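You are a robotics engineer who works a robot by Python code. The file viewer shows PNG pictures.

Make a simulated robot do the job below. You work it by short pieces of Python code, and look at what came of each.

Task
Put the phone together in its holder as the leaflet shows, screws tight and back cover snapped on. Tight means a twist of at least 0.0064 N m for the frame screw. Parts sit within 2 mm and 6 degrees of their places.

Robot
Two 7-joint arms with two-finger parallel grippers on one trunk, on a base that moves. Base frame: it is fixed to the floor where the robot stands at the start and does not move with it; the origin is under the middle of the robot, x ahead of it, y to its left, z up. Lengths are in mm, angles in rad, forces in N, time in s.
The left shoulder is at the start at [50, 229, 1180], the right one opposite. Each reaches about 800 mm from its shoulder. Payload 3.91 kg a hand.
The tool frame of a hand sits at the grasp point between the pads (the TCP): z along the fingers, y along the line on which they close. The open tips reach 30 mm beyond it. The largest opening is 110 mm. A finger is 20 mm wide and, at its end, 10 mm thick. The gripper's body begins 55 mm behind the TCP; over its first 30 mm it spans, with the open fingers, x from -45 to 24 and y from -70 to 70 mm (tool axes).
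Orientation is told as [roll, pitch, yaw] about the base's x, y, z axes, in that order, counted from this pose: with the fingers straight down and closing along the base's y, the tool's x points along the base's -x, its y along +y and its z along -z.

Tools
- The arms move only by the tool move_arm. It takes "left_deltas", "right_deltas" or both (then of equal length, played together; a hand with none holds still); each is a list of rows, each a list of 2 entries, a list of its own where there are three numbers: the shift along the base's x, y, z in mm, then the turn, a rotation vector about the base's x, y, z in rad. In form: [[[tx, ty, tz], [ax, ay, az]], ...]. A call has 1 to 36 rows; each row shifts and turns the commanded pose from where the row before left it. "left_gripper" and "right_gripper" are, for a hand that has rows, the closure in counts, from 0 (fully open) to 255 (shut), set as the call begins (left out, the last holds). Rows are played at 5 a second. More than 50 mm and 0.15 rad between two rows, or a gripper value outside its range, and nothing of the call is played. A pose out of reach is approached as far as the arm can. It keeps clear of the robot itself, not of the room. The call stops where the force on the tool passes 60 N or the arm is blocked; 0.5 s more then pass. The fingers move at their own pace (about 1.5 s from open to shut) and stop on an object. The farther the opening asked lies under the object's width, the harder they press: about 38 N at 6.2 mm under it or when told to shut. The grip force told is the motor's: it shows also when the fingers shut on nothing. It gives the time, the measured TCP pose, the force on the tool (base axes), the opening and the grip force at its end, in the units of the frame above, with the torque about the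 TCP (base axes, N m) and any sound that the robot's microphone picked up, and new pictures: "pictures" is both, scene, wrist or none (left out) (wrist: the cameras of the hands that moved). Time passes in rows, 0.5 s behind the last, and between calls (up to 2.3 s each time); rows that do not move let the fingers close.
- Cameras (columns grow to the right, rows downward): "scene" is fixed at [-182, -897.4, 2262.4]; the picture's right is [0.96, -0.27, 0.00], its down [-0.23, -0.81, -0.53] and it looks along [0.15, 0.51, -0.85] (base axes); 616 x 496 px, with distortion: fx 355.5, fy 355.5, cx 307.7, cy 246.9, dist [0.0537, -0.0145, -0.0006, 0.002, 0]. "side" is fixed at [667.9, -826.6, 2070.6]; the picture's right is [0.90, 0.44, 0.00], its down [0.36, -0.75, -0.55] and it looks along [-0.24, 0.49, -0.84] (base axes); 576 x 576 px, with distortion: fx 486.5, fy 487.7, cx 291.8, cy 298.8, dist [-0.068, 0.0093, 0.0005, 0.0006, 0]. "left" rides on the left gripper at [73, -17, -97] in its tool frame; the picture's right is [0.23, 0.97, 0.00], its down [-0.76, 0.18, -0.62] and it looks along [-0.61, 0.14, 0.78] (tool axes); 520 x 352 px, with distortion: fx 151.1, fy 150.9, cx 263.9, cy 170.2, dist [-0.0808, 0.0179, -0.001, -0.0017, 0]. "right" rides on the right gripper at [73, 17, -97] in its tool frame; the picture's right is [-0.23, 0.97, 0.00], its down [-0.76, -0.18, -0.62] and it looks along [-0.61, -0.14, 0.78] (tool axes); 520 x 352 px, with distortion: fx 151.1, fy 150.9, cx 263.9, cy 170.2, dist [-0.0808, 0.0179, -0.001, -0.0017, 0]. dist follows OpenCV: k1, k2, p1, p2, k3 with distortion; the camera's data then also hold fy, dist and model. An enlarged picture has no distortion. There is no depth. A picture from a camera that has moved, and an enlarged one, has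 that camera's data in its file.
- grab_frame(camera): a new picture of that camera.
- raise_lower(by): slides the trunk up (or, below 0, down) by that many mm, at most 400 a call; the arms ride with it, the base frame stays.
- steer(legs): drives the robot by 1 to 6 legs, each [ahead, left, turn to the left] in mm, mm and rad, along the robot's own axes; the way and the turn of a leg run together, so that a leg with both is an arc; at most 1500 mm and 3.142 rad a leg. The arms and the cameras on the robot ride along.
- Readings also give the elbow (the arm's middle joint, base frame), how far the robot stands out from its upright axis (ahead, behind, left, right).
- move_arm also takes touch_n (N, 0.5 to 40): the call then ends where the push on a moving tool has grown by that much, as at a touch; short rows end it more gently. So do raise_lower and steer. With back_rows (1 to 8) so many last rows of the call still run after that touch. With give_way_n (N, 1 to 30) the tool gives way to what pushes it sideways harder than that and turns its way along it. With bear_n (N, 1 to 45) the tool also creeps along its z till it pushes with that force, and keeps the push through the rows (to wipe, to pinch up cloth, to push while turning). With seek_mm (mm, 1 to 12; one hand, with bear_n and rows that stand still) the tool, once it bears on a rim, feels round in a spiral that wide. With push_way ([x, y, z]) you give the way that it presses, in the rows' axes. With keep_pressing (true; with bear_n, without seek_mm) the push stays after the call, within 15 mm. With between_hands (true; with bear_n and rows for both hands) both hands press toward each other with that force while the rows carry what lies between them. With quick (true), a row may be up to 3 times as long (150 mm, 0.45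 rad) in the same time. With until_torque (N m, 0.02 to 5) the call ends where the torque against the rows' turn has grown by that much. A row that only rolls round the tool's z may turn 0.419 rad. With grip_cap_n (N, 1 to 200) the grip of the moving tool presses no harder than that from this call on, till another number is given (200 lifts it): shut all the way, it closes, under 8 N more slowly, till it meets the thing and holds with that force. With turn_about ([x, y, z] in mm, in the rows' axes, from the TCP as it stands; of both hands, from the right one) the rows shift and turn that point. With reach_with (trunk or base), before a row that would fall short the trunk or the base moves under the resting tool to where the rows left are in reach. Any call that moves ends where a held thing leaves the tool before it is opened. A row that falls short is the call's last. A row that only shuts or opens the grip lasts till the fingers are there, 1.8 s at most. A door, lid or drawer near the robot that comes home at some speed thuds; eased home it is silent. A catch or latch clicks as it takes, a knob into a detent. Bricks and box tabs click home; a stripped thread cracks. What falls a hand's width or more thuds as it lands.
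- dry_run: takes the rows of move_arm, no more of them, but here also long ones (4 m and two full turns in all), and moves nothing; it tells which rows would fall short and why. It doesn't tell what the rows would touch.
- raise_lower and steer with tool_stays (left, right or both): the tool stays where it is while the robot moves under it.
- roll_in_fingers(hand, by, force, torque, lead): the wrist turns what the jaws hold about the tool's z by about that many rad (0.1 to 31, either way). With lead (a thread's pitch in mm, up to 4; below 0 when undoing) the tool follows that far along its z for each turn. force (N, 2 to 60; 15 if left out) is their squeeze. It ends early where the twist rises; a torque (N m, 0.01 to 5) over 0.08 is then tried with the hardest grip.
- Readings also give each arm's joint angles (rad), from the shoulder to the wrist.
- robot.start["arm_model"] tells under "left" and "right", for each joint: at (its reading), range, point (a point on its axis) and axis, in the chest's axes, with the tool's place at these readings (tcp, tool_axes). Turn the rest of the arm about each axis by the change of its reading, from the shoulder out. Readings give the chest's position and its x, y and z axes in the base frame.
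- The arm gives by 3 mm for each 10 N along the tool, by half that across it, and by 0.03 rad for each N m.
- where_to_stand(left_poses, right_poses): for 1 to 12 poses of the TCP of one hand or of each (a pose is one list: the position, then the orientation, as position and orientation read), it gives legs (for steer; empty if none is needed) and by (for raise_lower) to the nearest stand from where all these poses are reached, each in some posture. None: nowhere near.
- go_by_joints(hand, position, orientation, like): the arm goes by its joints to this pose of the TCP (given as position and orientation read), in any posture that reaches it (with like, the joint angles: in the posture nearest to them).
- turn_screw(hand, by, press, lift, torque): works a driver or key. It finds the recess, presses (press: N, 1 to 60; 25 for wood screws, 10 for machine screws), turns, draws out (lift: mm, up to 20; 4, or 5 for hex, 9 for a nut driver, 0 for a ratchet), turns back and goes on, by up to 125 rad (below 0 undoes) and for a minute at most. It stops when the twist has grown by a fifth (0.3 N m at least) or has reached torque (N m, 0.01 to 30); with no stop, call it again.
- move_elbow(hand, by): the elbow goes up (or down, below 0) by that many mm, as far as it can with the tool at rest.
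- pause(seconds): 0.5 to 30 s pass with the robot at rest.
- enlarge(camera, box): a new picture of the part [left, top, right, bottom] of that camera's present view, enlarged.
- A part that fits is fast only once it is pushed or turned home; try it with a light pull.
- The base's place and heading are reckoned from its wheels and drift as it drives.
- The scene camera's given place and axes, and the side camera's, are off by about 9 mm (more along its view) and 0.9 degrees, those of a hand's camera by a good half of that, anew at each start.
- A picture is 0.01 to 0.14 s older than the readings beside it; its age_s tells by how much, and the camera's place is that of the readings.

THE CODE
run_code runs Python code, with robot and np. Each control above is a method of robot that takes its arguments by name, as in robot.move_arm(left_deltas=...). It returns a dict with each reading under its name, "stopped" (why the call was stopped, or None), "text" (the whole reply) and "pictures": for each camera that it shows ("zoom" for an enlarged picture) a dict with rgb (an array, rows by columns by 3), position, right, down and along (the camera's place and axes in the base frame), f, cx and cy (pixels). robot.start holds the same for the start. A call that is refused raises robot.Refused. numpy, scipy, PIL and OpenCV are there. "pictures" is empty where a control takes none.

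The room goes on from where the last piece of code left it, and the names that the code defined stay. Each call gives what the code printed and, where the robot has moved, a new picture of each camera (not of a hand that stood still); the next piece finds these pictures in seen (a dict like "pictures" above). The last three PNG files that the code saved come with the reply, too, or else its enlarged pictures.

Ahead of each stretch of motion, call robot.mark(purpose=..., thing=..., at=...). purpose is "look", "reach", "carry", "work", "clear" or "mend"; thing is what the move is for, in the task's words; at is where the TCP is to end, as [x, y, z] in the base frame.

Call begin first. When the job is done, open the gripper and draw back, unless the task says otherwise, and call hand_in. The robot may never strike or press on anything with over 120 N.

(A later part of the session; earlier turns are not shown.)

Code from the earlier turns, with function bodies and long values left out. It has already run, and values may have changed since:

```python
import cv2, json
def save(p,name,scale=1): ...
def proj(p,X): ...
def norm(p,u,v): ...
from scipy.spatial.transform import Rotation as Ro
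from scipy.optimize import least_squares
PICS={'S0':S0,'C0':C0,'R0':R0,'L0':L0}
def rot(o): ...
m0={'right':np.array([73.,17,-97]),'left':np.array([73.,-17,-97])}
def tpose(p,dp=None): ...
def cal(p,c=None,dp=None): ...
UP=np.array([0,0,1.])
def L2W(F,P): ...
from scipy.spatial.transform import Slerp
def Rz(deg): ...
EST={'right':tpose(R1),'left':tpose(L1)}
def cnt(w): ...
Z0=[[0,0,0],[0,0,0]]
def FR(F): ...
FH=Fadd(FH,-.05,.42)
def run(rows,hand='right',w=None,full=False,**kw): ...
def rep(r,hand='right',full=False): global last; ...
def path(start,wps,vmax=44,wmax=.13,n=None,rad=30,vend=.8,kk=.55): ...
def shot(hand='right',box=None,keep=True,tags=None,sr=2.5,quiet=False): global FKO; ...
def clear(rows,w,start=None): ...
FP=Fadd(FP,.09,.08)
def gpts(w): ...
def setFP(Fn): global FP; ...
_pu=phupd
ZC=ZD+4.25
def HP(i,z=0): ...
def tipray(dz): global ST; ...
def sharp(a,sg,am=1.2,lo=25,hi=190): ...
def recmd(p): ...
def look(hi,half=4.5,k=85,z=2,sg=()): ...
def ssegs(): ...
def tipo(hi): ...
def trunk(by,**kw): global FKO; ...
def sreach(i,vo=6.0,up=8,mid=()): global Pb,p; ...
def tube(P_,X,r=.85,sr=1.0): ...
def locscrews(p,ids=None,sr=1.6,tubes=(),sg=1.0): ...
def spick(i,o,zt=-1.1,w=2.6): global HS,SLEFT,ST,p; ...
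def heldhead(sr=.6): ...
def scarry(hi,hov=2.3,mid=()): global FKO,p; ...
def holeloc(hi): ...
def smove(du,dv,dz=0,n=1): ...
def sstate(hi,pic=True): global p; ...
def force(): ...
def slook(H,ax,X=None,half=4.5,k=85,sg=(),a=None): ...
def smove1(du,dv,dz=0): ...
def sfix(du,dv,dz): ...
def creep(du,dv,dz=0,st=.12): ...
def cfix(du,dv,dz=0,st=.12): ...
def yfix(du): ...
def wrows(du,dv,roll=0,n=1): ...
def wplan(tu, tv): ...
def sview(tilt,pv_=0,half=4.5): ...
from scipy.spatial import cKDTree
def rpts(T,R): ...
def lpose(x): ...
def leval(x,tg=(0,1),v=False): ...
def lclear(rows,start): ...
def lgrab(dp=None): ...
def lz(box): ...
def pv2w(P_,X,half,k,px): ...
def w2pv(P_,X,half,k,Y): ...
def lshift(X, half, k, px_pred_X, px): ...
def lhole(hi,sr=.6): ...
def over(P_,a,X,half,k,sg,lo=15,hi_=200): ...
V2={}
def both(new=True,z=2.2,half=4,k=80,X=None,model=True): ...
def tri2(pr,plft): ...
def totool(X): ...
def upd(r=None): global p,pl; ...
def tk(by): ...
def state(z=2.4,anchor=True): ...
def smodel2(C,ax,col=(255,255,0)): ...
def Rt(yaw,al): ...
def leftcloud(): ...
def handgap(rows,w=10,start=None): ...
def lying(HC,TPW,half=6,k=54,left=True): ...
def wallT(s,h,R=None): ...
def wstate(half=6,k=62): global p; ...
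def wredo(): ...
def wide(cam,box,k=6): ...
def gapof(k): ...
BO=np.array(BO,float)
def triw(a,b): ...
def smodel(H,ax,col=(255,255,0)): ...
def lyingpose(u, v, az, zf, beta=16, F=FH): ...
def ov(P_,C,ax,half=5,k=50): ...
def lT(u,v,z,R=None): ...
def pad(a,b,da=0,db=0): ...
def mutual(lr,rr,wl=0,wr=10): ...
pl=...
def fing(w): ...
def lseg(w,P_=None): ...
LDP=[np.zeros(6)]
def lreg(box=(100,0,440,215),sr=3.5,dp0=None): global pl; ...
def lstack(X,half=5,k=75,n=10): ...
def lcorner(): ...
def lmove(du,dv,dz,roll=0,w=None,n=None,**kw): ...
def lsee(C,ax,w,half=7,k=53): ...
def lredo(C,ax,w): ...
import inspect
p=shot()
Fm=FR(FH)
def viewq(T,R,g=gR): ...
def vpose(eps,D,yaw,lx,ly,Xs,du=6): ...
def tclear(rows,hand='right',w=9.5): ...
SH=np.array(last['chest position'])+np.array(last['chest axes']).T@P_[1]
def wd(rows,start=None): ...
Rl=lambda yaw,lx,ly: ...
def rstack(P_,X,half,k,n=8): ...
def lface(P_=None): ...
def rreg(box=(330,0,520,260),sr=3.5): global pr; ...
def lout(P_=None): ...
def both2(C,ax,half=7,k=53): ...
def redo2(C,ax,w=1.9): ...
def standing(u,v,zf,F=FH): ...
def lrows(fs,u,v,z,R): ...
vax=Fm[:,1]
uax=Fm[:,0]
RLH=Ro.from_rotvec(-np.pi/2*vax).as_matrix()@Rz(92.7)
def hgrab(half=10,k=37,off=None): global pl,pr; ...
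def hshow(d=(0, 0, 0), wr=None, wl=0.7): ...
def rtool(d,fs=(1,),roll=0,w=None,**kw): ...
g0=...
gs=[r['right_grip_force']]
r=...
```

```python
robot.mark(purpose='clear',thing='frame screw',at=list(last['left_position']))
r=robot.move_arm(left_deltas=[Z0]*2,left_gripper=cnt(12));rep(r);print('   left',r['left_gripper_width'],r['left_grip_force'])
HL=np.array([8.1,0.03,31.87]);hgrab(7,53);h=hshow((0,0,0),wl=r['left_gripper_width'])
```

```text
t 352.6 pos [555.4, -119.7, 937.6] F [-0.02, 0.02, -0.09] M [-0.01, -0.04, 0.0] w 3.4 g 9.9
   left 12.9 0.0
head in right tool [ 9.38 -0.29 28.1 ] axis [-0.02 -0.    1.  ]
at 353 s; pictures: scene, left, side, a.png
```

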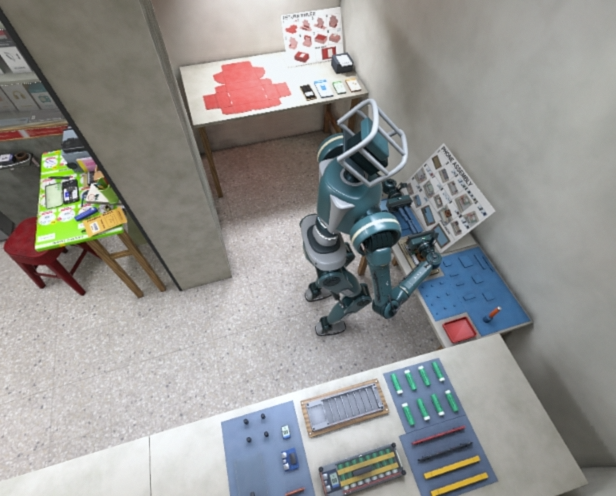

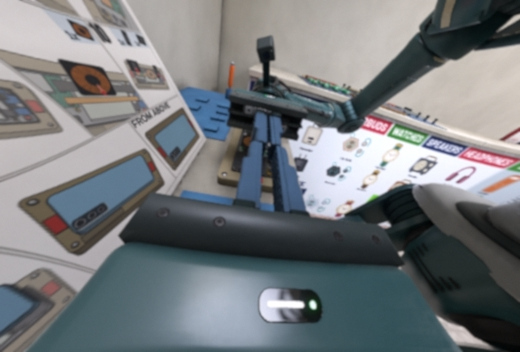

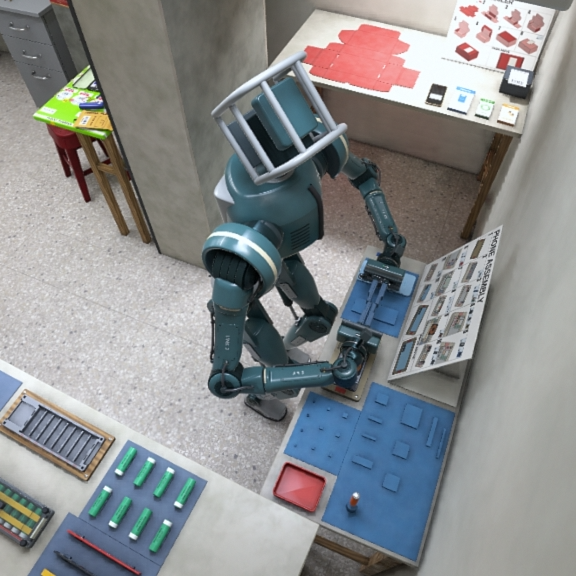

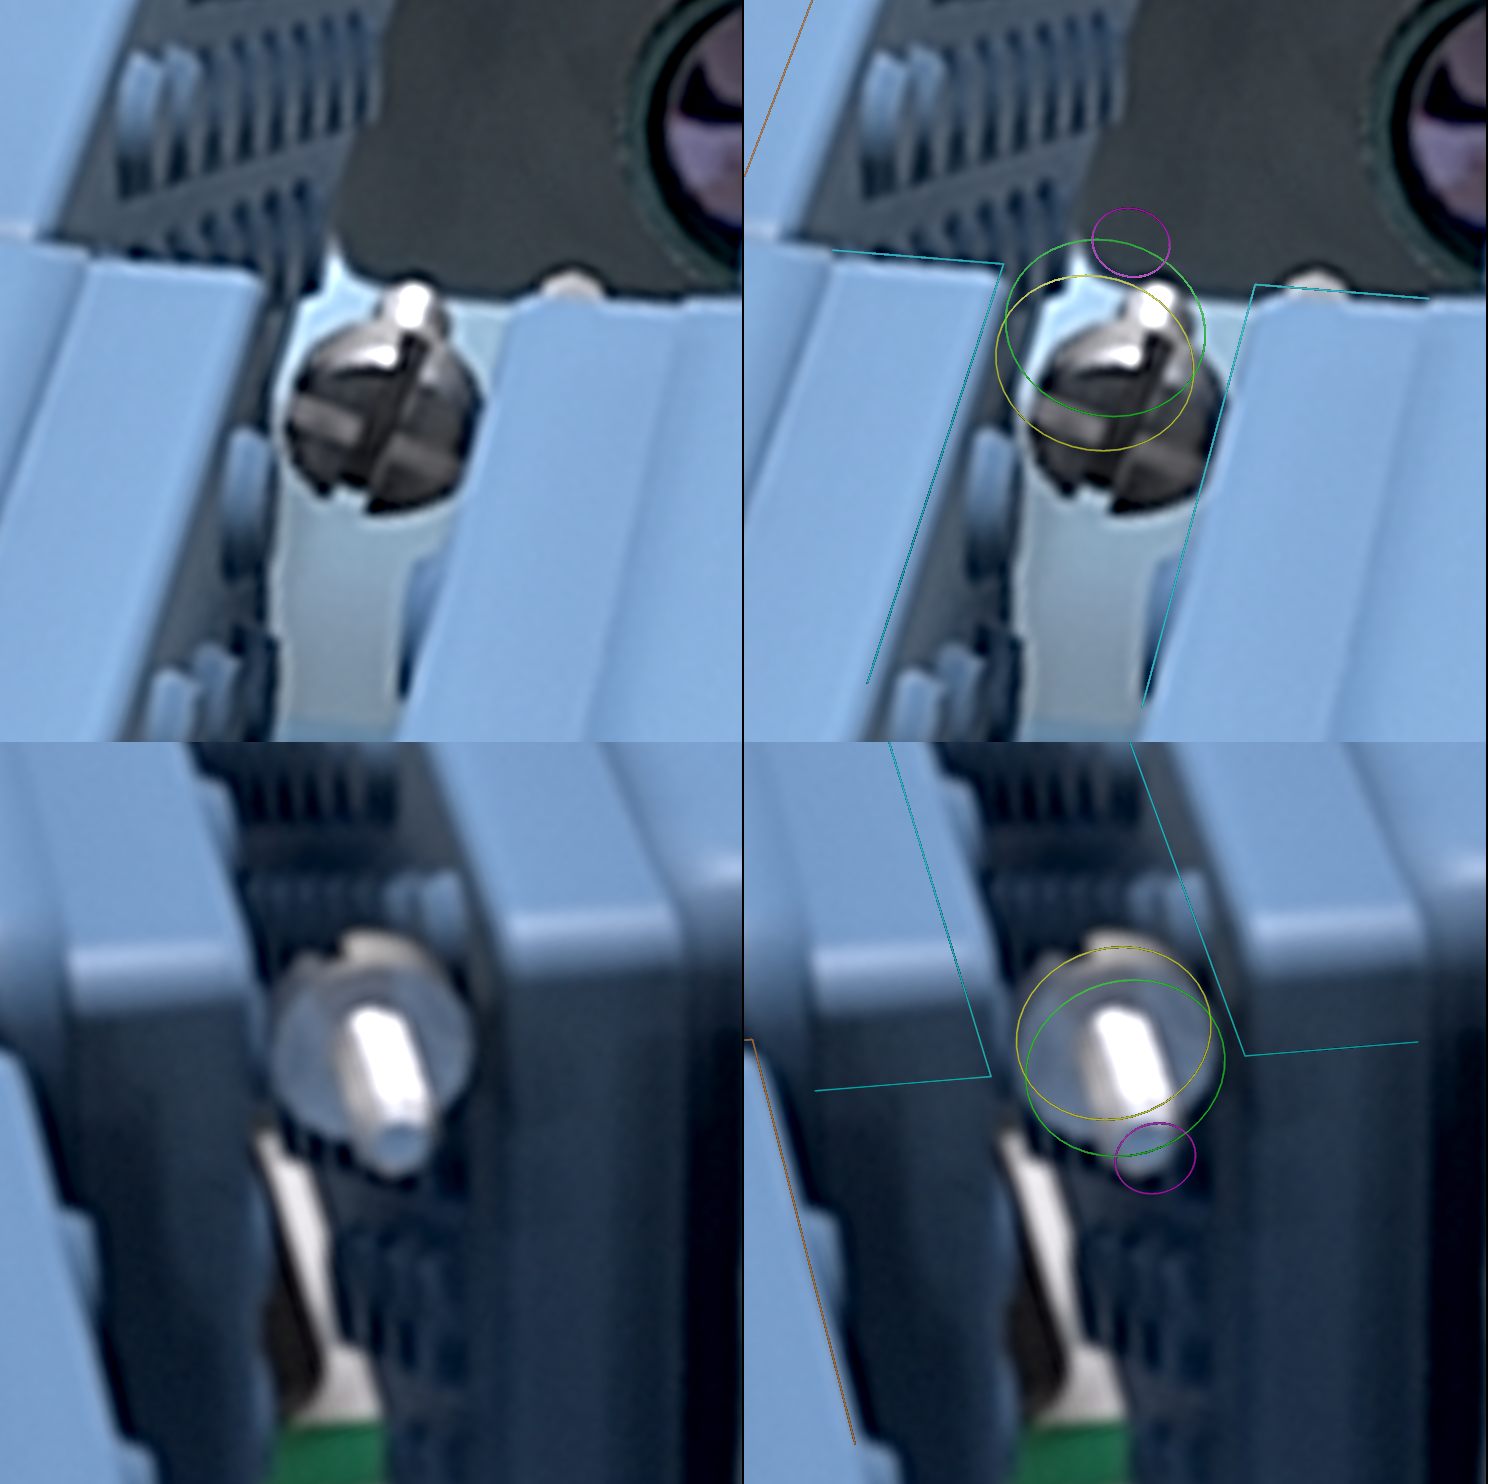

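```python
def ray(P_,px,X=None,half=None,k=None):
    X=V2['X'] if X is None else X;half=half or V2['half'];k=k or V2['k'];q=cal(P_);d=X-q['position'];d=d/np.linalg.norm(d);a=np.cross(d,UP);a/=np.linalg.norm(a);b=np.cross(d,a)
    W=int(2*half*k);Y=X+(px[0]-W/2)/k*a+(px[1]-W/2)/k*b;e=Y-q['position'];return q['position'],e/np.linalg.norm(e)
def topx(P_,Y,X=None,half=None,k=None):
    X=V2['X'] if X is None else X;half=half or V2['half'];k=k or V2['k'];q=cal(P_);d=X-q['position'];D=np.linalg.norm(d);d=d/D;a=np.cross(d,UP);a/=np.linalg.norm(a);b=np.cross(d,a)
    Y=np.array(Y)-q['position'];Y=Y*D/(Y@d);W=int(2*half*k);return np.array([Y@a*k+W/2,Y@b*k+W/2])
T2,R2=tpose(V2['pr0'])
def resid(x):
    h=x[:3];ax=np.array([x[3],x[4],1]);ax/=np.linalg.norm(ax);Wd=lambda t:T2+R2@t;s=x[5:7]
    return np.r_[topx(V2['pr0'],Wd(h-.68*ax))-[378,430],topx(V2['pr0'],Wd(h+3.85*ax))-[413,314],
      topx(V2['pl0'],Wd(h+.68*ax))+s-[372,308],topx(V2['pl0'],Wd(h+4.18*ax))+s-[398,398],(topx(V2['pl0'],Wd(np.array([10,.08,29.8])))+s-[380,218])*[.5,1]]
x=least_squares(resid,[7.5,0,29,0,0,0,0]).x;print(x,resid(x))
ax=np.array([x[3],x[4],1]);ax/=np.linalg.norm(ax);HS=x[:3]-.68*ax;ST=x[:3]+4.18*ax;print('HS',HS,'ST',ST)
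```

```text
[   7.75    0.18   28.46   -0.01    0.01   11.78 -106.19] [-0.84  0.79  0.53 -0.9  -1.12 -1.01  0.77  1.09  0.68 -0.08]
HS [ 7.76  0.18 27.78] ST [ 7.72  0.22 32.64]
at 353 s; pictures: none, as the robot has not moved
```

```python
hi=0;RI=Rz(2.7);TI=HP(hi,0)-RI@ST if np.ndim(HP(hi,0))==1 else None;print(HP(hi,0),TI)
gL=dict(robot.grab_frame(camera='left')['pictures']['left'],cam='left');GLp=(gpts(12)*[1,-1,1])[::3];trR=cKDTree(TI+[0,0,3]+gpts(4)[::2]@RI.T)
SHL=SH*[1,1,1]+Fm@[-458,0,0]*0+np.array(last['chest axes'])[1]*458
Xh=HP(hi,2);res=[]
for az in (22,30,40):
 for eps in (15,20,25):
  for D in (165,185,205):
    a,e=np.radians([az,eps]);cpos=Xh+Fm@[-D*np.cos(e)*np.cos(a),-D*np.cos(e)*np.sin(a),D*np.sin(e)]
    for roll in (45,60,75,90):
     for pit in (-10,0,10,20):
      for yw in (-30,-20,-10,0,10):
        R=Ro.from_rotvec([0,0,np.radians(yw)]).as_matrix()@Ro.from_rotvec(np.radians(pit)*vax).as_matrix()@RLH@Ro.from_rotvec([0,0,np.radians(roll)]).as_matrix()
        T=cpos-R@m0['left'];q=viewq(T,R,gL);d=Xh-q['position'];z=d@q['along'];xn,yn=d@q['right']/z,d@q['down']/z
        if z<0 or abs(xn)>1.4 or yn<-.95 or yn>(-.33 if abs(xn)<.35 else -.1): continue
        P=T+GLp@R.T;Q=(P-[FH[0],FH[1],0])@Fm
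        tb=np.hypot(np.maximum(-88.5-Q[:,1],0),np.maximum(P[:,2]-854,0)).min()
        hb=np.linalg.norm(np.maximum(np.c_[np.abs(Q[:,0])-103,np.abs(Q[:,1])-58.5,P[:,2]-865],0),axis=1).min()
        hg=min(trR.query(P,distance_upper_bound=99)[0].min(),99)
        if min(tb,hb)<10 or hg<20: continue
        res.append((D*(z/D)**1.5/906,az,eps,D,roll,pit,yw,round(xn,2),round(yn,2),round(tb),round(hb),round(hg),T.round(),round(np.linalg.norm(T-190*R[:,2]-SHL)),T,R))
for x in sorted(res,key=lambda x:x[0]+.003*x[2])[:14]: print('%.3f'%x[0],*x[1:14])
```

```text
[ 586.79 -152.47  862.23] [ 594.51 -152.32  894.87]
0.175 22 25 185 90 10 10 0.25 -0.42 10 37 26 [608. -74. 909.] 393
0.193 22 25 205 90 10 10 0.25 -0.43 19 54 27 [601. -58. 917.] 380
0.193 22 25 205 90 20 10 0.07 -0.48 15 53 45 [599. -51. 902.] 371
0.210 30 25 205 90 20 10 0.05 -0.33 15 43 39 [576. -63. 902.] 355
at 353 s; pictures: none, as the robot has not moved
```

```python
res=[]
for az in (35,45,55):
 for eps in (15,20,25):
  for D in (165,185,205):
    a,e=np.radians([az,eps]);cpos=Xh+Fm@[-D*np.cos(e)*np.cos(a),-D*np.cos(e)*np.sin(a),D*np.sin(e)]
    for roll in (45,60,75,90,105):
     for pit in (-10,0,10,20,30):
      for yw in (0,10,20,30,40,50):
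        R=Ro.from_rotvec([0,0,np.radians(yw)]).as_matrix()@Ro.from_rotvec(np.radians(pit)*vax).as_matrix()@RLH@Ro.from_rotvec([0,0,np.radians(roll)]).as_matrix()
        T=cpos-R@m0['left'];q=viewq(T,R,gL);d=Xh-q['position'];z=d@q['along'];xn,yn=d@q['right']/z,d@q['down']/z
        if z<0 or abs(xn)>1.4 or yn<-.95 or yn>(-.33 if abs(xn)<.35 else -.1): continue
        P=T+GLp@R.T;Q=(P-[FH[0],FH[1],0])@Fm
        tb=np.hypot(np.maximum(-88.5-Q[:,1],0),np.maximum(P[:,2]-np.where(Q[:,0]<-150,854,843),0)).min()
        hb=np.linalg.norm(np.maximum(np.c_[np.abs(Q[:,0])-103,np.abs(Q[:,1])-58.5,P[:,2]-865],0),axis=1).min()
        if min(tb,hb)<10: continue
        hg=min(trR.query(P,distance_upper_bound=99)[0].min(),99)
        if hg<20: continue
        res.append((D*(z/D)**1.5/906,az,eps,D,roll,pit,yw,round(xn,2),round(yn,2),round(tb),round(hb),round(hg),T.round(),round(np.linalg.norm(T-190*R[:,2]-SHL)),T,R))
res=sorted(res,key=lambda x:x[0]+.003*x[2])
for x in res[:16]: print('%.3f'%x[0],*x[1:14])
```

```text
0.097 45 25 165 105 0 50 0.67 -0.93 23 74 22 [599. -51. 936.] 327
0.115 45 20 185 105 0 50 0.52 -0.93 17 87 40 [581. -35. 930.] 317
0.115 35 20 185 105 0 40 0.52 -0.93 17 84 37 [601. -35. 930.] 336
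0.109 35 25 165 105 10 40 0.39 -0.91 17 63 29 [616. -54. 920.] 335
0.109 45 25 165 105 10 50 0.39 -0.91 17 67 32 [598. -50. 920.] 316
0.109 35 25 185 105 0 40 0.67 -0.94 32 90 27 [605. -40. 945.] 328
0.109 45 25 185 105 0 50 0.67 -0.94 32 93 31 [585. -39. 945.] 309
0.125 45 20 185 105 10 50 0.26 -0.92 10 79 49 [580. -34. 913.] 305
0.125 35 20 185 105 10 40 0.26 -0.92 10 75 47 [601. -35. 913.] 325
0.127 45 20 205 105 0 50 0.52 -0.94 23 102 50 [567. -22. 937.] 301
0.127 35 20 205 105 0 40 0.52 -0.94 23 100 48 [590. -21. 937.] 321
0.115 35 25 165 105 20 40 0.14 -0.9 12 55 44 [613. -51. 903.] 327
0.115 45 25 165 105 20 50 0.14 -0.9 12 59 45 [595. -48. 903.] 308
0.120 45 25 205 105 0 50 0.66 -0.94 40 108 44 [572. -27. 953.] 291
0.120 35 25 205 105 0 40 0.66 -0.94 40 106 41 [594. -26. 953.] 312
0.121 35 25 185 105 10 40 0.39 -0.92 25 78 35 [604. -40. 928.] 318
at 353 s; pictures: none, as the robot has not moved
```

```python
x=[x for x in res if x[1:7]==(45,20,185,105,0,50)][0];TLV,RLV=x[-2:]
EST['left']=(np.array(last['left_position']),rot(last['left_orientation']));EST['right']=(np.array(last['right_position']),rot(last['right_orientation']))
lr=path(EST['left'],[(EST['left'][0]-22*uax,None),(TLV+[-8,10,6],Slerp([0,1],Ro.from_matrix([RLH,RLV]))(.8).as_matrix()),(TLV,RLV)],rad=12)
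Rm=Ro.from_rotvec(np.radians(35)*vax).as_matrix()@Rz(-60)
rr=[Z0]*2+path(EST['right'],[([575,-150,940],Rm),(TI+[0,0,22],RI),(TI+[0,0,5],RI)],rad=14)
n=max(len(lr),len(rr));lr=lr+[Z0]*(n-len(lr));rr=rr+[Z0]*(n-len(rr));print(n)
mutual(lr,rr,12,4);tclear(rr,w=4);clear(rr,4)
t=robot.dry_run(left_deltas=lr,right_deltas=rr)['text'];print(t)
```

```text
25
hands / left-table / left-holder
[[ 8. 12. 15. 19. 25. 31. 38. 44. 50. 56. 62. 66. 69. 71. 71. 72. 71. 66. 59. 53. 47. 45. 43. 42. 41.]
 [41. 41. 46. 54. 56. 58. 57. 54. 51. 49. 47. 45. 44. 43. 43. 37. 32. 30. 29. 29. 28. 28. 28. 28. 28.]
 [78. 81. 82. 85. 87. 87. 88. 89. 89. 90. 92. 93. 93. 92. 92. 91. 89. 88. 87. 87. 87. 87. 87. 87. 87.]]
table / holder
[[41. 41. 44. 51. 60. 68. 76. 74. 72. 70. 68. 66. 65. 63. 60. 58. 55. 50. 46. 42. 38. 37. 33. 29. 28.]
 [18. 18. 21. 28. 37. 45. 53. 53. 50. 47. 45. 43. 42. 40. 37. 35. 32. 27. 23. 19. 15. 14. 11.  7.  5.]]
25 rows; clearance {'leaflet': (63.0, 24), 'wall': (204.4, 17), 'driver': (224.5, 6), 'table': (27.1, 24)}
every row is in reach
at 353 s; pictures: scene, side
```

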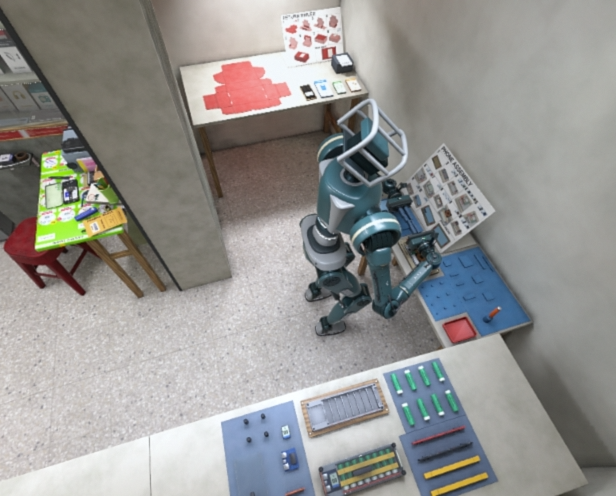

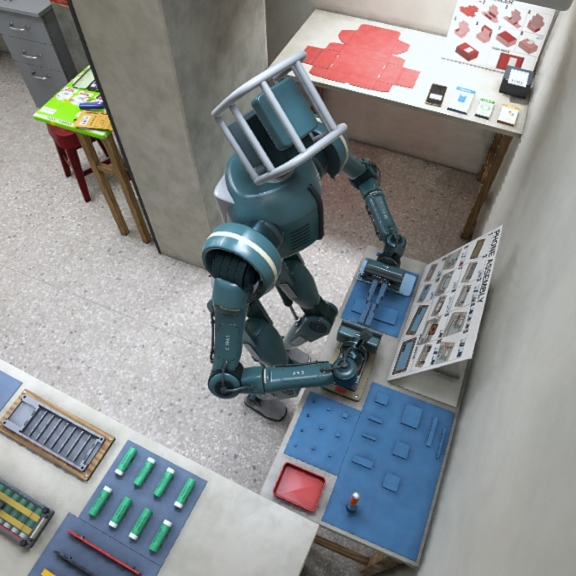

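```python
rr=[Z0]*2+path(EST['right'],[([575,-150,940],Rm),(TI+[0,0,22],RI),(TI+[0,0,6.5],RI)],rad=14)
n=max(len(lr),len(rr));lr=lr+[Z0]*(n-len(lr));rr=rr+[Z0]*(n-len(rr))
robot.mark(purpose='carry',thing='frame screw',at=TI.tolist())
r=run(rr+[Z0],left_deltas=lr+[Z0]);print(r['left_position'],r['left_elbow'],r['right_elbow'],r['chest position'])
p=shot();o=tipo(hi)
LDP[0]=np.zeros(6);lreg(box=(150,0,520,190),sr=4)
def iview(z=1.5,half=7,k=53):
    X=HP(hi,z);T_,R_=tpose(p);ax=(ST-HS)/np.linalg.norm(ST-HS);C=T_+R_@(HS+.68*ax);A=R_@ax
    sq=[(L2W(FP,[[BO[hi][0]+a,BO[hi][1]+b,ZC] for a,b in((-1,-1),(1,-1),(1,1),(-1,1),(-1,-1))]),(0,255,255))]
    V2.update(X=X,half=half,k=k,ra=rstack(p,X,half,k,6),la=lstack(X,half,k,6))
    save(np.vstack([over(p,V2['ra'],X,half,k,smodel2(C,A)+sq,12,200),over(pl,V2['la'],X,half,k,smodel2(C,A)+sq,12,200)]),'a.png')
iview(4,8,46)
```

```text
t 357.9 pos [592.9, -153.3, 903.4] F [0.0, 0.2, 0.1] M [0.01, 0.01, -0.01] w 3.4 g 10.1
[580.2, -33.9, 930.1] [179.3, 247.3, 895.7] [504.5, -436.8, 1049.7] [216.7, -57.7, 1184.8]
Traceback (most recent call last):
  File "code340", line 5, in <module>
    p=shot();o=tipo(hi)
  File "code21", line 53, in track
    m=match(PICS[rp],QC[rp],onplane(QC[rp],OBS[(k,rp)],PT[k],NRM[k]),p,q,PT[k],NRM[k],sr=sr)
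                            ~~~~~~~^^^^^^^^^^^^^^^^^^^^^^^^^^^^^^^^^
  File "code21", line 16, in onplane
    r=ray(q,*uv);return q['position']+r*((X-q['position'])@n)/(r@n)
  File "code336", line 3, in ray
    W=int(2*half*k);Y=X+(px[0]-W/2)/k*a+(px[1]-W/2)/k*b;e=Y-q['position'];return q['position'],e/np.linalg.norm(e)
                         ~~^^^
IndexError: invalid index to scalar variable.
at 358 s; pictures: scene, right, left, side, 10278_zoom.png, 10279_zoom.png, 10280_zoom.png
```

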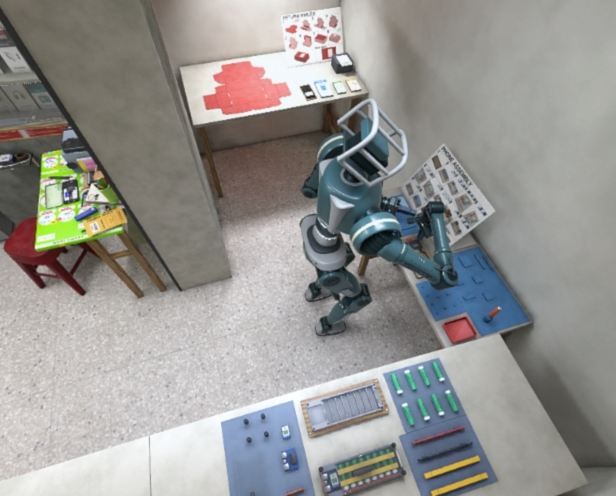

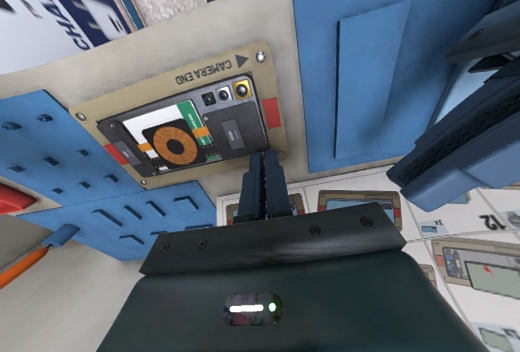

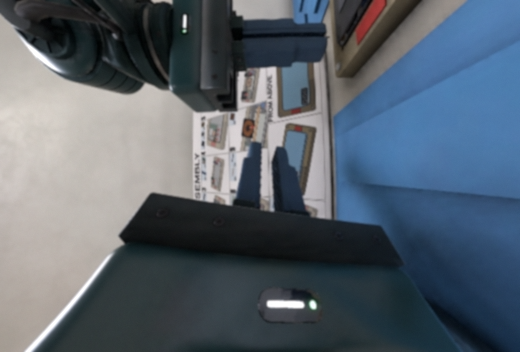

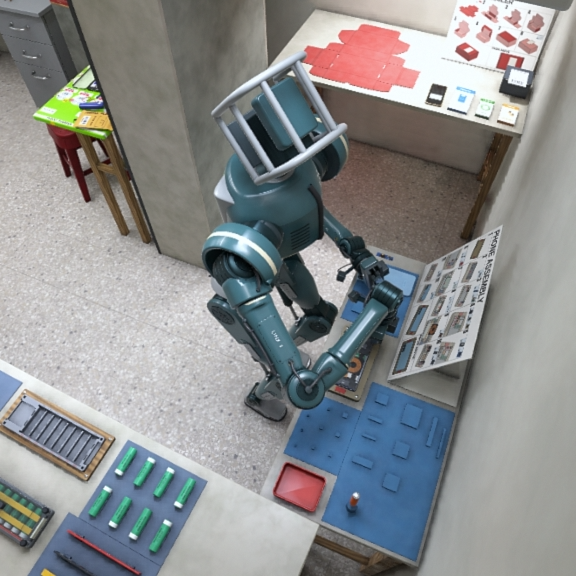

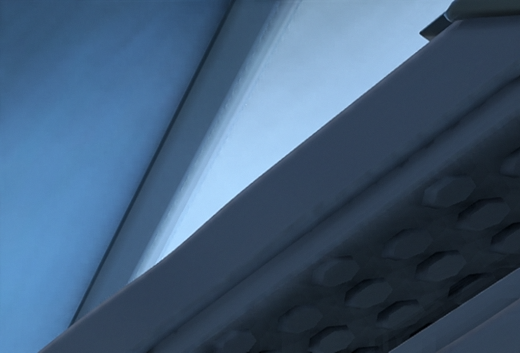

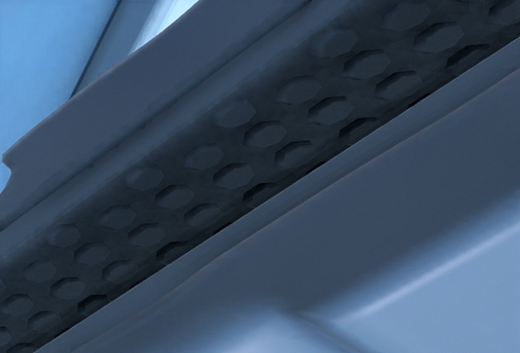

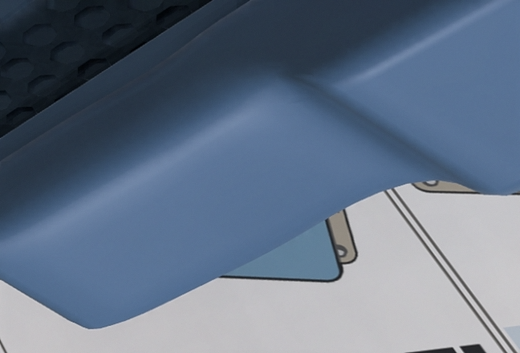

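```python
import types
pvray=ray
def ray(q,u,v):
    x_,y_=norm(q,u,v);d=q['along']+x_*q['right']+y_*q['down'];return d/np.linalg.norm(d)
q=cal(dict(gL,Tp=TLV,TR=RLV,dp=np.zeros(6)));d=ray(q,450,40);print(proj(q,q['position']+100*d))
def gl(c):
    import dis
    s={i.argval for i in dis.get_instructions(c) if i.opname=='LOAD_GLOBAL'}
    for k in c.co_consts:
        if isinstance(k,types.CodeType): s|=gl(k)
    return s
new={'resid','topx','standing','vpose','wd','G','res','x','a','o','Rl','Ra','Rm','SH','ax','h','TI','RI','P_','am','lr','rr','Fm','Xs','Xv','Xh','TV','RV','HL','AL','HR','sg','t','n','q','z','X','T2','R2','gR','gL','both2','rreg','rstack','lout','lface','lrows','tclear','viewq','vax','uax','ex','wp','D','e','P','Q','d','T','R','k','gs','g0'}
for nm,f in list(globals().items()):
    if isinstance(f,types.FunctionType) and f.__code__.co_filename.startswith('code'):
        try: i=int(f.__code__.co_filename[4:])
        except: continue
        if i<285 and gl(f.__code__)&new: print(nm,i,gl(f.__code__)&new)
save(np.zeros((8,8,3),np.uint8),'a.png')
```

```text
[[431.99  52.01]]
setFP 138 {'HR'}
_pu 122 {'HR'}
at 358 s; pictures: a.png
```

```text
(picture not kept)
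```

```python
def ray(q,u,v):
    if q.get('dist',None) is not None:
        x_,y_=cv2.undistortPoints(np.array([[[u,v]]],float),np.array([[q['f'],0,q['cx']],[0,q.get('fy',q['f']),q['cy']],[0,0,1]]),np.array(q['dist'],float))[0,0]
    else: x_,y_=norm(q,u,v)
    d=q['along']+x_*q['right']+y_*q['down'];return d/np.linalg.norm(d)
d=ray(q,450,40);print(proj(q,q['position']+100*d))
print(gl(shot.__code__))
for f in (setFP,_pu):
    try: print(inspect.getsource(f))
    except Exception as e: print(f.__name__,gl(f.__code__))
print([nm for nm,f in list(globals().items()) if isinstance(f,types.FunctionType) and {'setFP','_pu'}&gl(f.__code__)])
print(list(PICS)[-3:])
```

```text
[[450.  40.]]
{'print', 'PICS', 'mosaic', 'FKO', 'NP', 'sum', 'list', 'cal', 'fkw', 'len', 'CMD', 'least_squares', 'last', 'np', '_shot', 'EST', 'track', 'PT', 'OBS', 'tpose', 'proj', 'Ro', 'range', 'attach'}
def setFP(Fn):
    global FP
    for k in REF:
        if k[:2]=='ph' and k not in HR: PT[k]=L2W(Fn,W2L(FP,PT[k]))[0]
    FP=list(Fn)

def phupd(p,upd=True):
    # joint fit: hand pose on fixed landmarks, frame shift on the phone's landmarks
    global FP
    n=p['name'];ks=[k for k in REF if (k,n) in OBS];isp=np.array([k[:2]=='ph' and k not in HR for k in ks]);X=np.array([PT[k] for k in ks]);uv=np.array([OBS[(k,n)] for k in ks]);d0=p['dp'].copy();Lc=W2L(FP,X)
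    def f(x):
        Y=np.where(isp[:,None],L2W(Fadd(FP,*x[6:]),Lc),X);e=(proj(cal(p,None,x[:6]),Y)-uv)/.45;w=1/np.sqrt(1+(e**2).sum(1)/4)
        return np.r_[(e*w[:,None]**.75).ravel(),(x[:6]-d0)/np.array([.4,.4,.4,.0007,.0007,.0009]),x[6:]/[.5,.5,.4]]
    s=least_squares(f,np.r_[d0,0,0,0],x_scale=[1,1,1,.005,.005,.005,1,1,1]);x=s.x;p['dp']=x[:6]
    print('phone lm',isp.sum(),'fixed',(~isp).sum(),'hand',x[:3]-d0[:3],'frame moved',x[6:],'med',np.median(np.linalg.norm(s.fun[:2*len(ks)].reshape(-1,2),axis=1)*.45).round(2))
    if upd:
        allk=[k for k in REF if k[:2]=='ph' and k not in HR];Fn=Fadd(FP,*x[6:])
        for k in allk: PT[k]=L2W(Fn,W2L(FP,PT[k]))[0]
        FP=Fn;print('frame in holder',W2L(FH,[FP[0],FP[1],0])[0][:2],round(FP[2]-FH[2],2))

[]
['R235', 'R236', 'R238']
at 358 s; pictures: none, as the robot has not moved
```

```python
p=shot();o=tipo(hi)
LDP[0]=np.zeros(6);lreg(box=(280,0,450,110),sr=4)
def iview(z=1.5,half=7,k=53):
    X=HP(hi,z);T_,R_=tpose(p);ax=(ST-HS)/np.linalg.norm(ST-HS);C=T_+R_@(HS+.68*ax);A=R_@ax
    sq=[(L2W(FP,[[BO[hi][0]+a,BO[hi][1]+b,ZC] for a,b in((-1,-1),(1,-1),(1,1),(-1,1),(-1,-1))]),(0,255,255))]
    V2.update(X=X,half=half,k=k,ra=rstack(p,X,half,k,6),la=lstack(X,half,k,6))
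    save(np.vstack([over(p,V2['ra'],X,half,k,smodel2(C,A)+sq,12,200),over(pl,V2['la'],X,half,k,smodel2(C,A)+sq,12,200)]),'a.png')
iview(5,9,41)
```

```text
R240 n 38 med 0.24 TCP [ 593.79 -152.5   903.89] -fk [-0.12 -0.01 -0.26] vs aim [-0.72 -0.17  2.52] e [ 0.05  0.19 -1.16]
tip vs hole [ 0.12 -0.81  9.04]
left n 5 med 0.12 dp [ 0.33  1.3  -0.37] [-0.03  0.01  0.15] TCP [580.31 -33.53 929.9 ]
at 358 s; pictures: a.png
```

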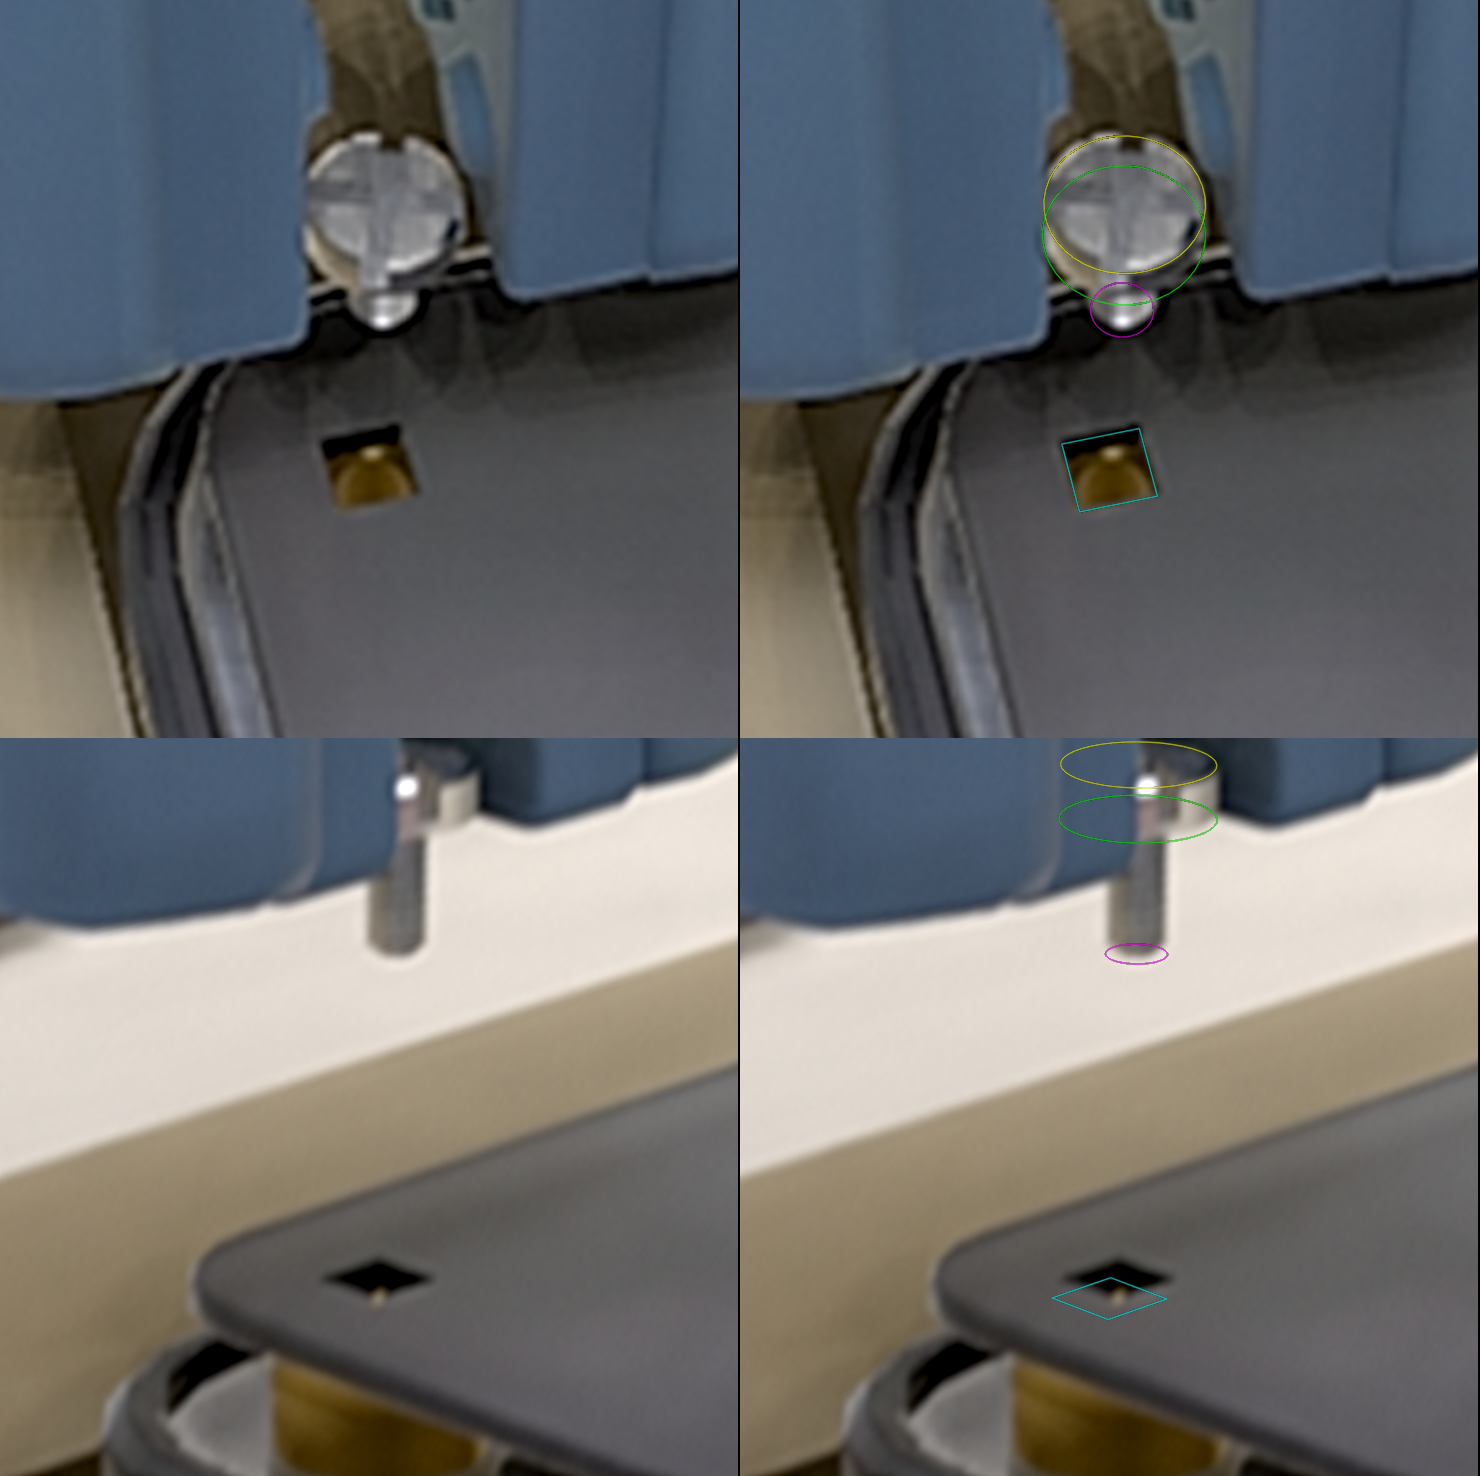

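```python
dr=ST-m0['right'];dr=dr/dr[2]*.46;ST=ST+dr;HS=HS+dr;print(ST)
BI=np.array([0,-.08,0])
def imove(o,zt,fs=(1,),roll=0):
    d=FR(FP)@[-o[0],-o[1],zt-o[2]];EST['right']=tpose(p)
    return run([[(d*f).tolist(),[0,0,roll*f]] for f in fs]+[Z0])
o=tipo(hi)+BI
r=imove(o,2.1,(.35,.45,.2))
p=shot();o=tipo(hi)+BI;iview(1.5,6,61)
```

```text
[ 7.49  0.16 33.1 ]
tip vs hole [ 0.18 -0.58  8.58]
t 358.9 pos [594.5, -152.8, 895.9] F [0.2, 0.2, 0.8] M [0.02, -0.01, -0.02] w 3.4 g 9.7
R241 n 35 med 0.25 TCP [ 595.08 -152.02  896.7 ] -fk [-0.5  -0.29 -0.85] vs aim [ 0.64  0.27 -0.71] e [ 0.69  0.46 -1.87]
tip vs hole [-0.27  0.76  1.39]
at 359 s; pictures: scene, right, side, a.png
```

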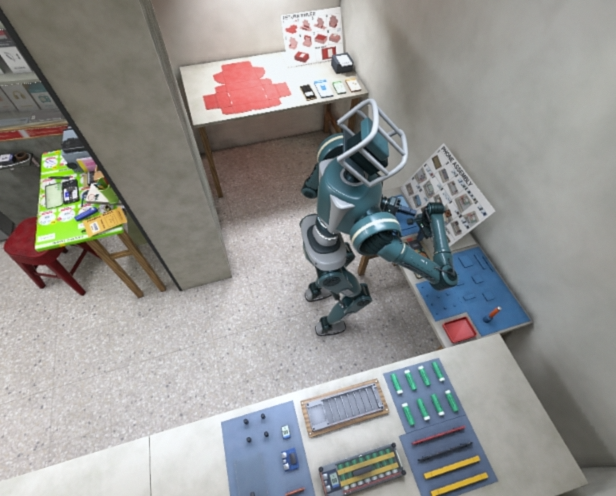

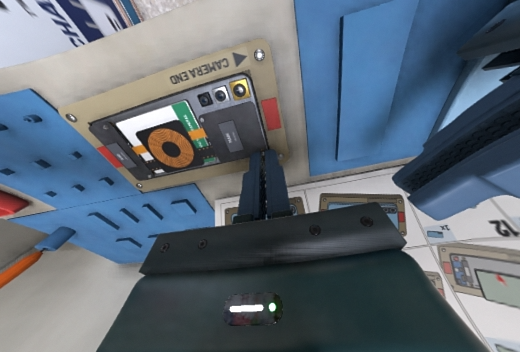

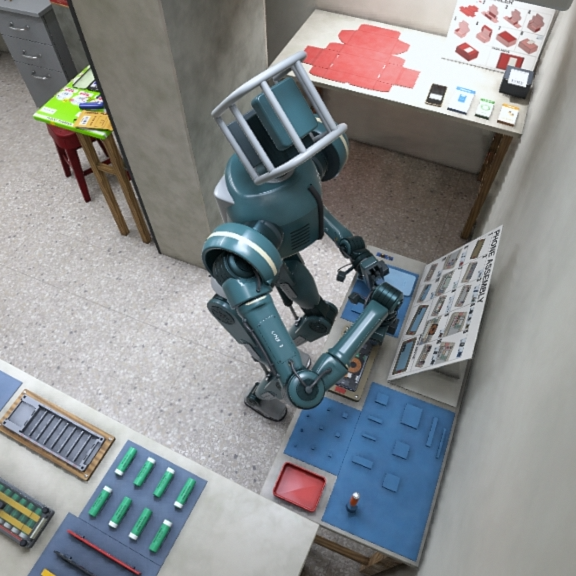

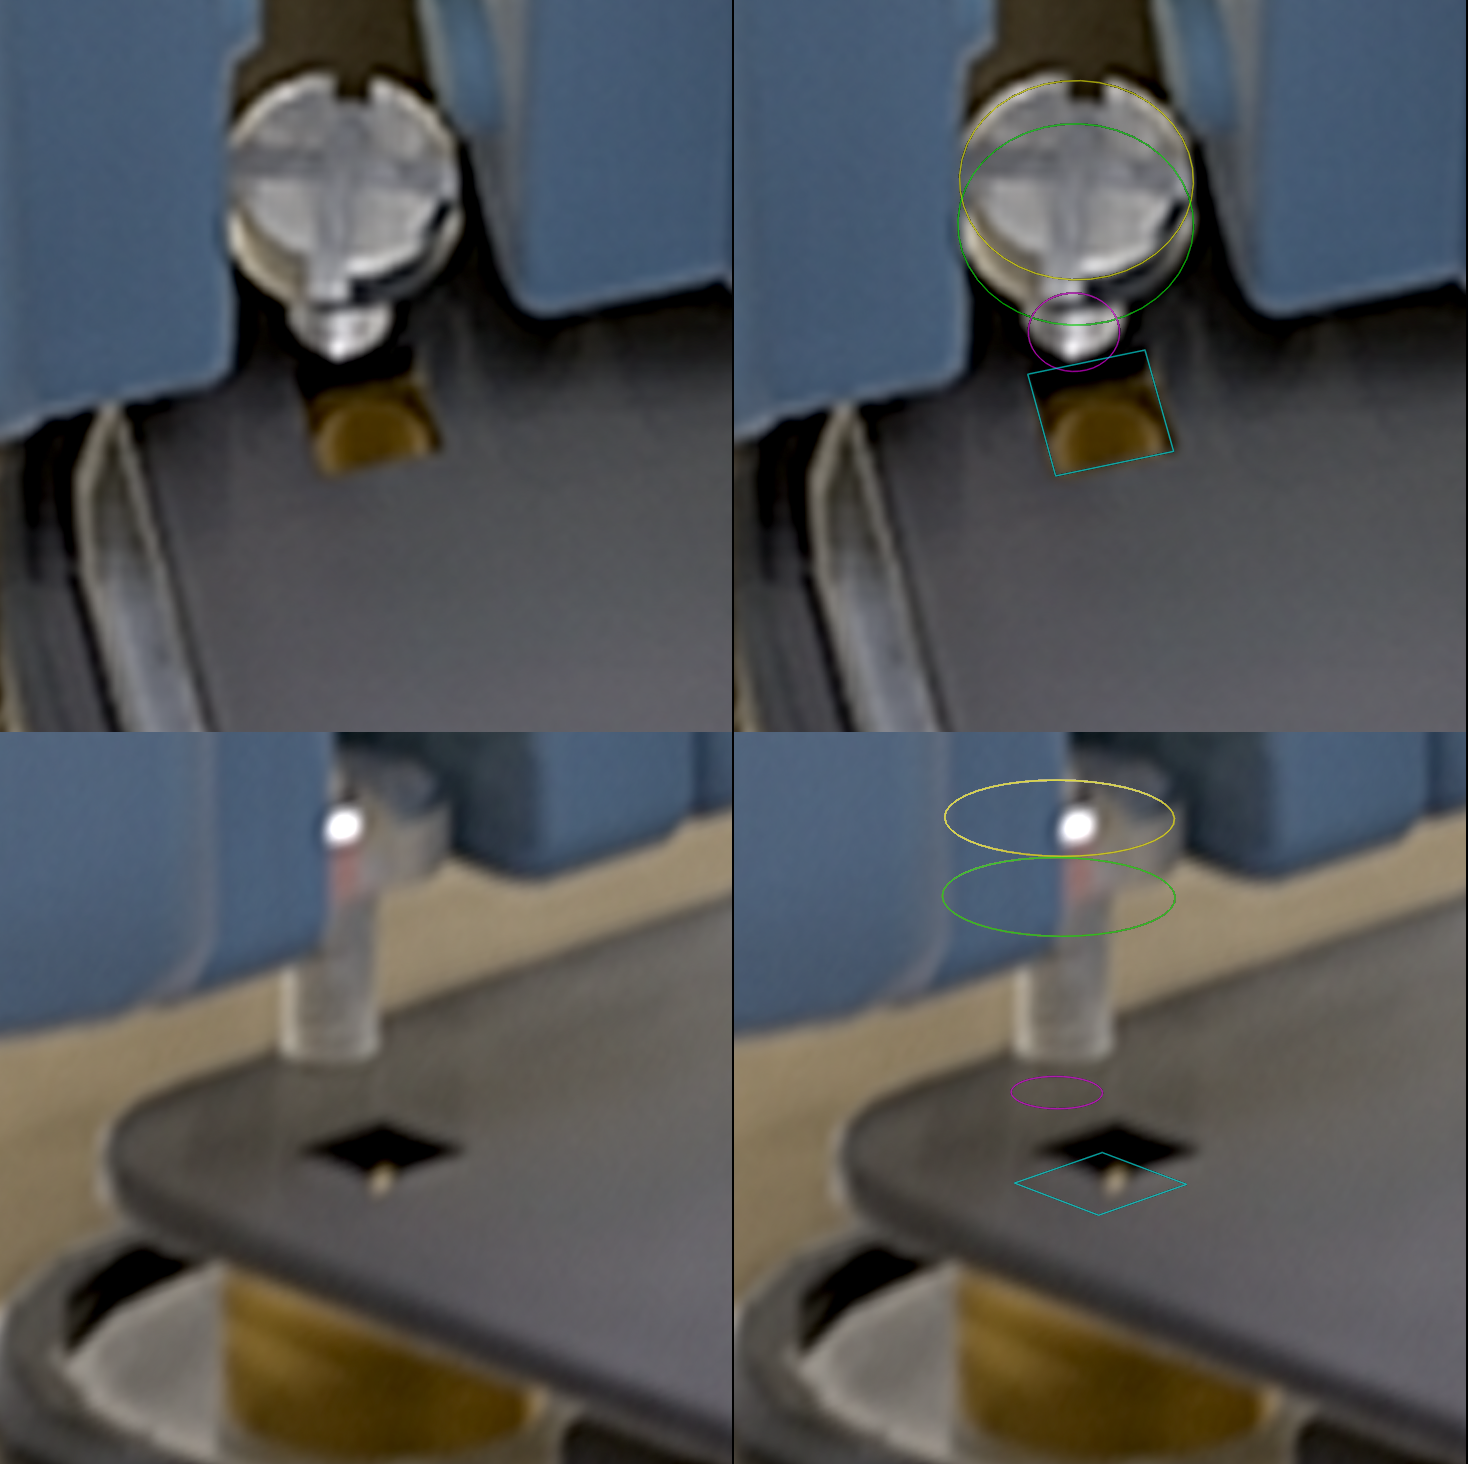

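```python
BI=np.array([-.04,.07,0]);o=tipo(hi)+BI
r=imove(o,1.8)
p=shot();o=tipo(hi)+BI;iview(1.5,6,61)
```

```text
tip vs hole [-0.27  0.76  1.39]
t 359.4 pos [593.2, -152.4, 897.3] F [0.0, 0.1, 0.6] M [-0.02, -0.02, -0.02] w 3.4 g 9.6
R242 n 34 med 0.21 TCP [ 594.07 -151.8   896.7 ] -fk [ 0.4  -0.2   0.38] vs aim [-0.2   0.57 -0.42] e [ 0.5   1.03 -2.29]
tip vs hole [-0.55 -0.27  1.39]
at 359 s; pictures: scene, side, a.png
```

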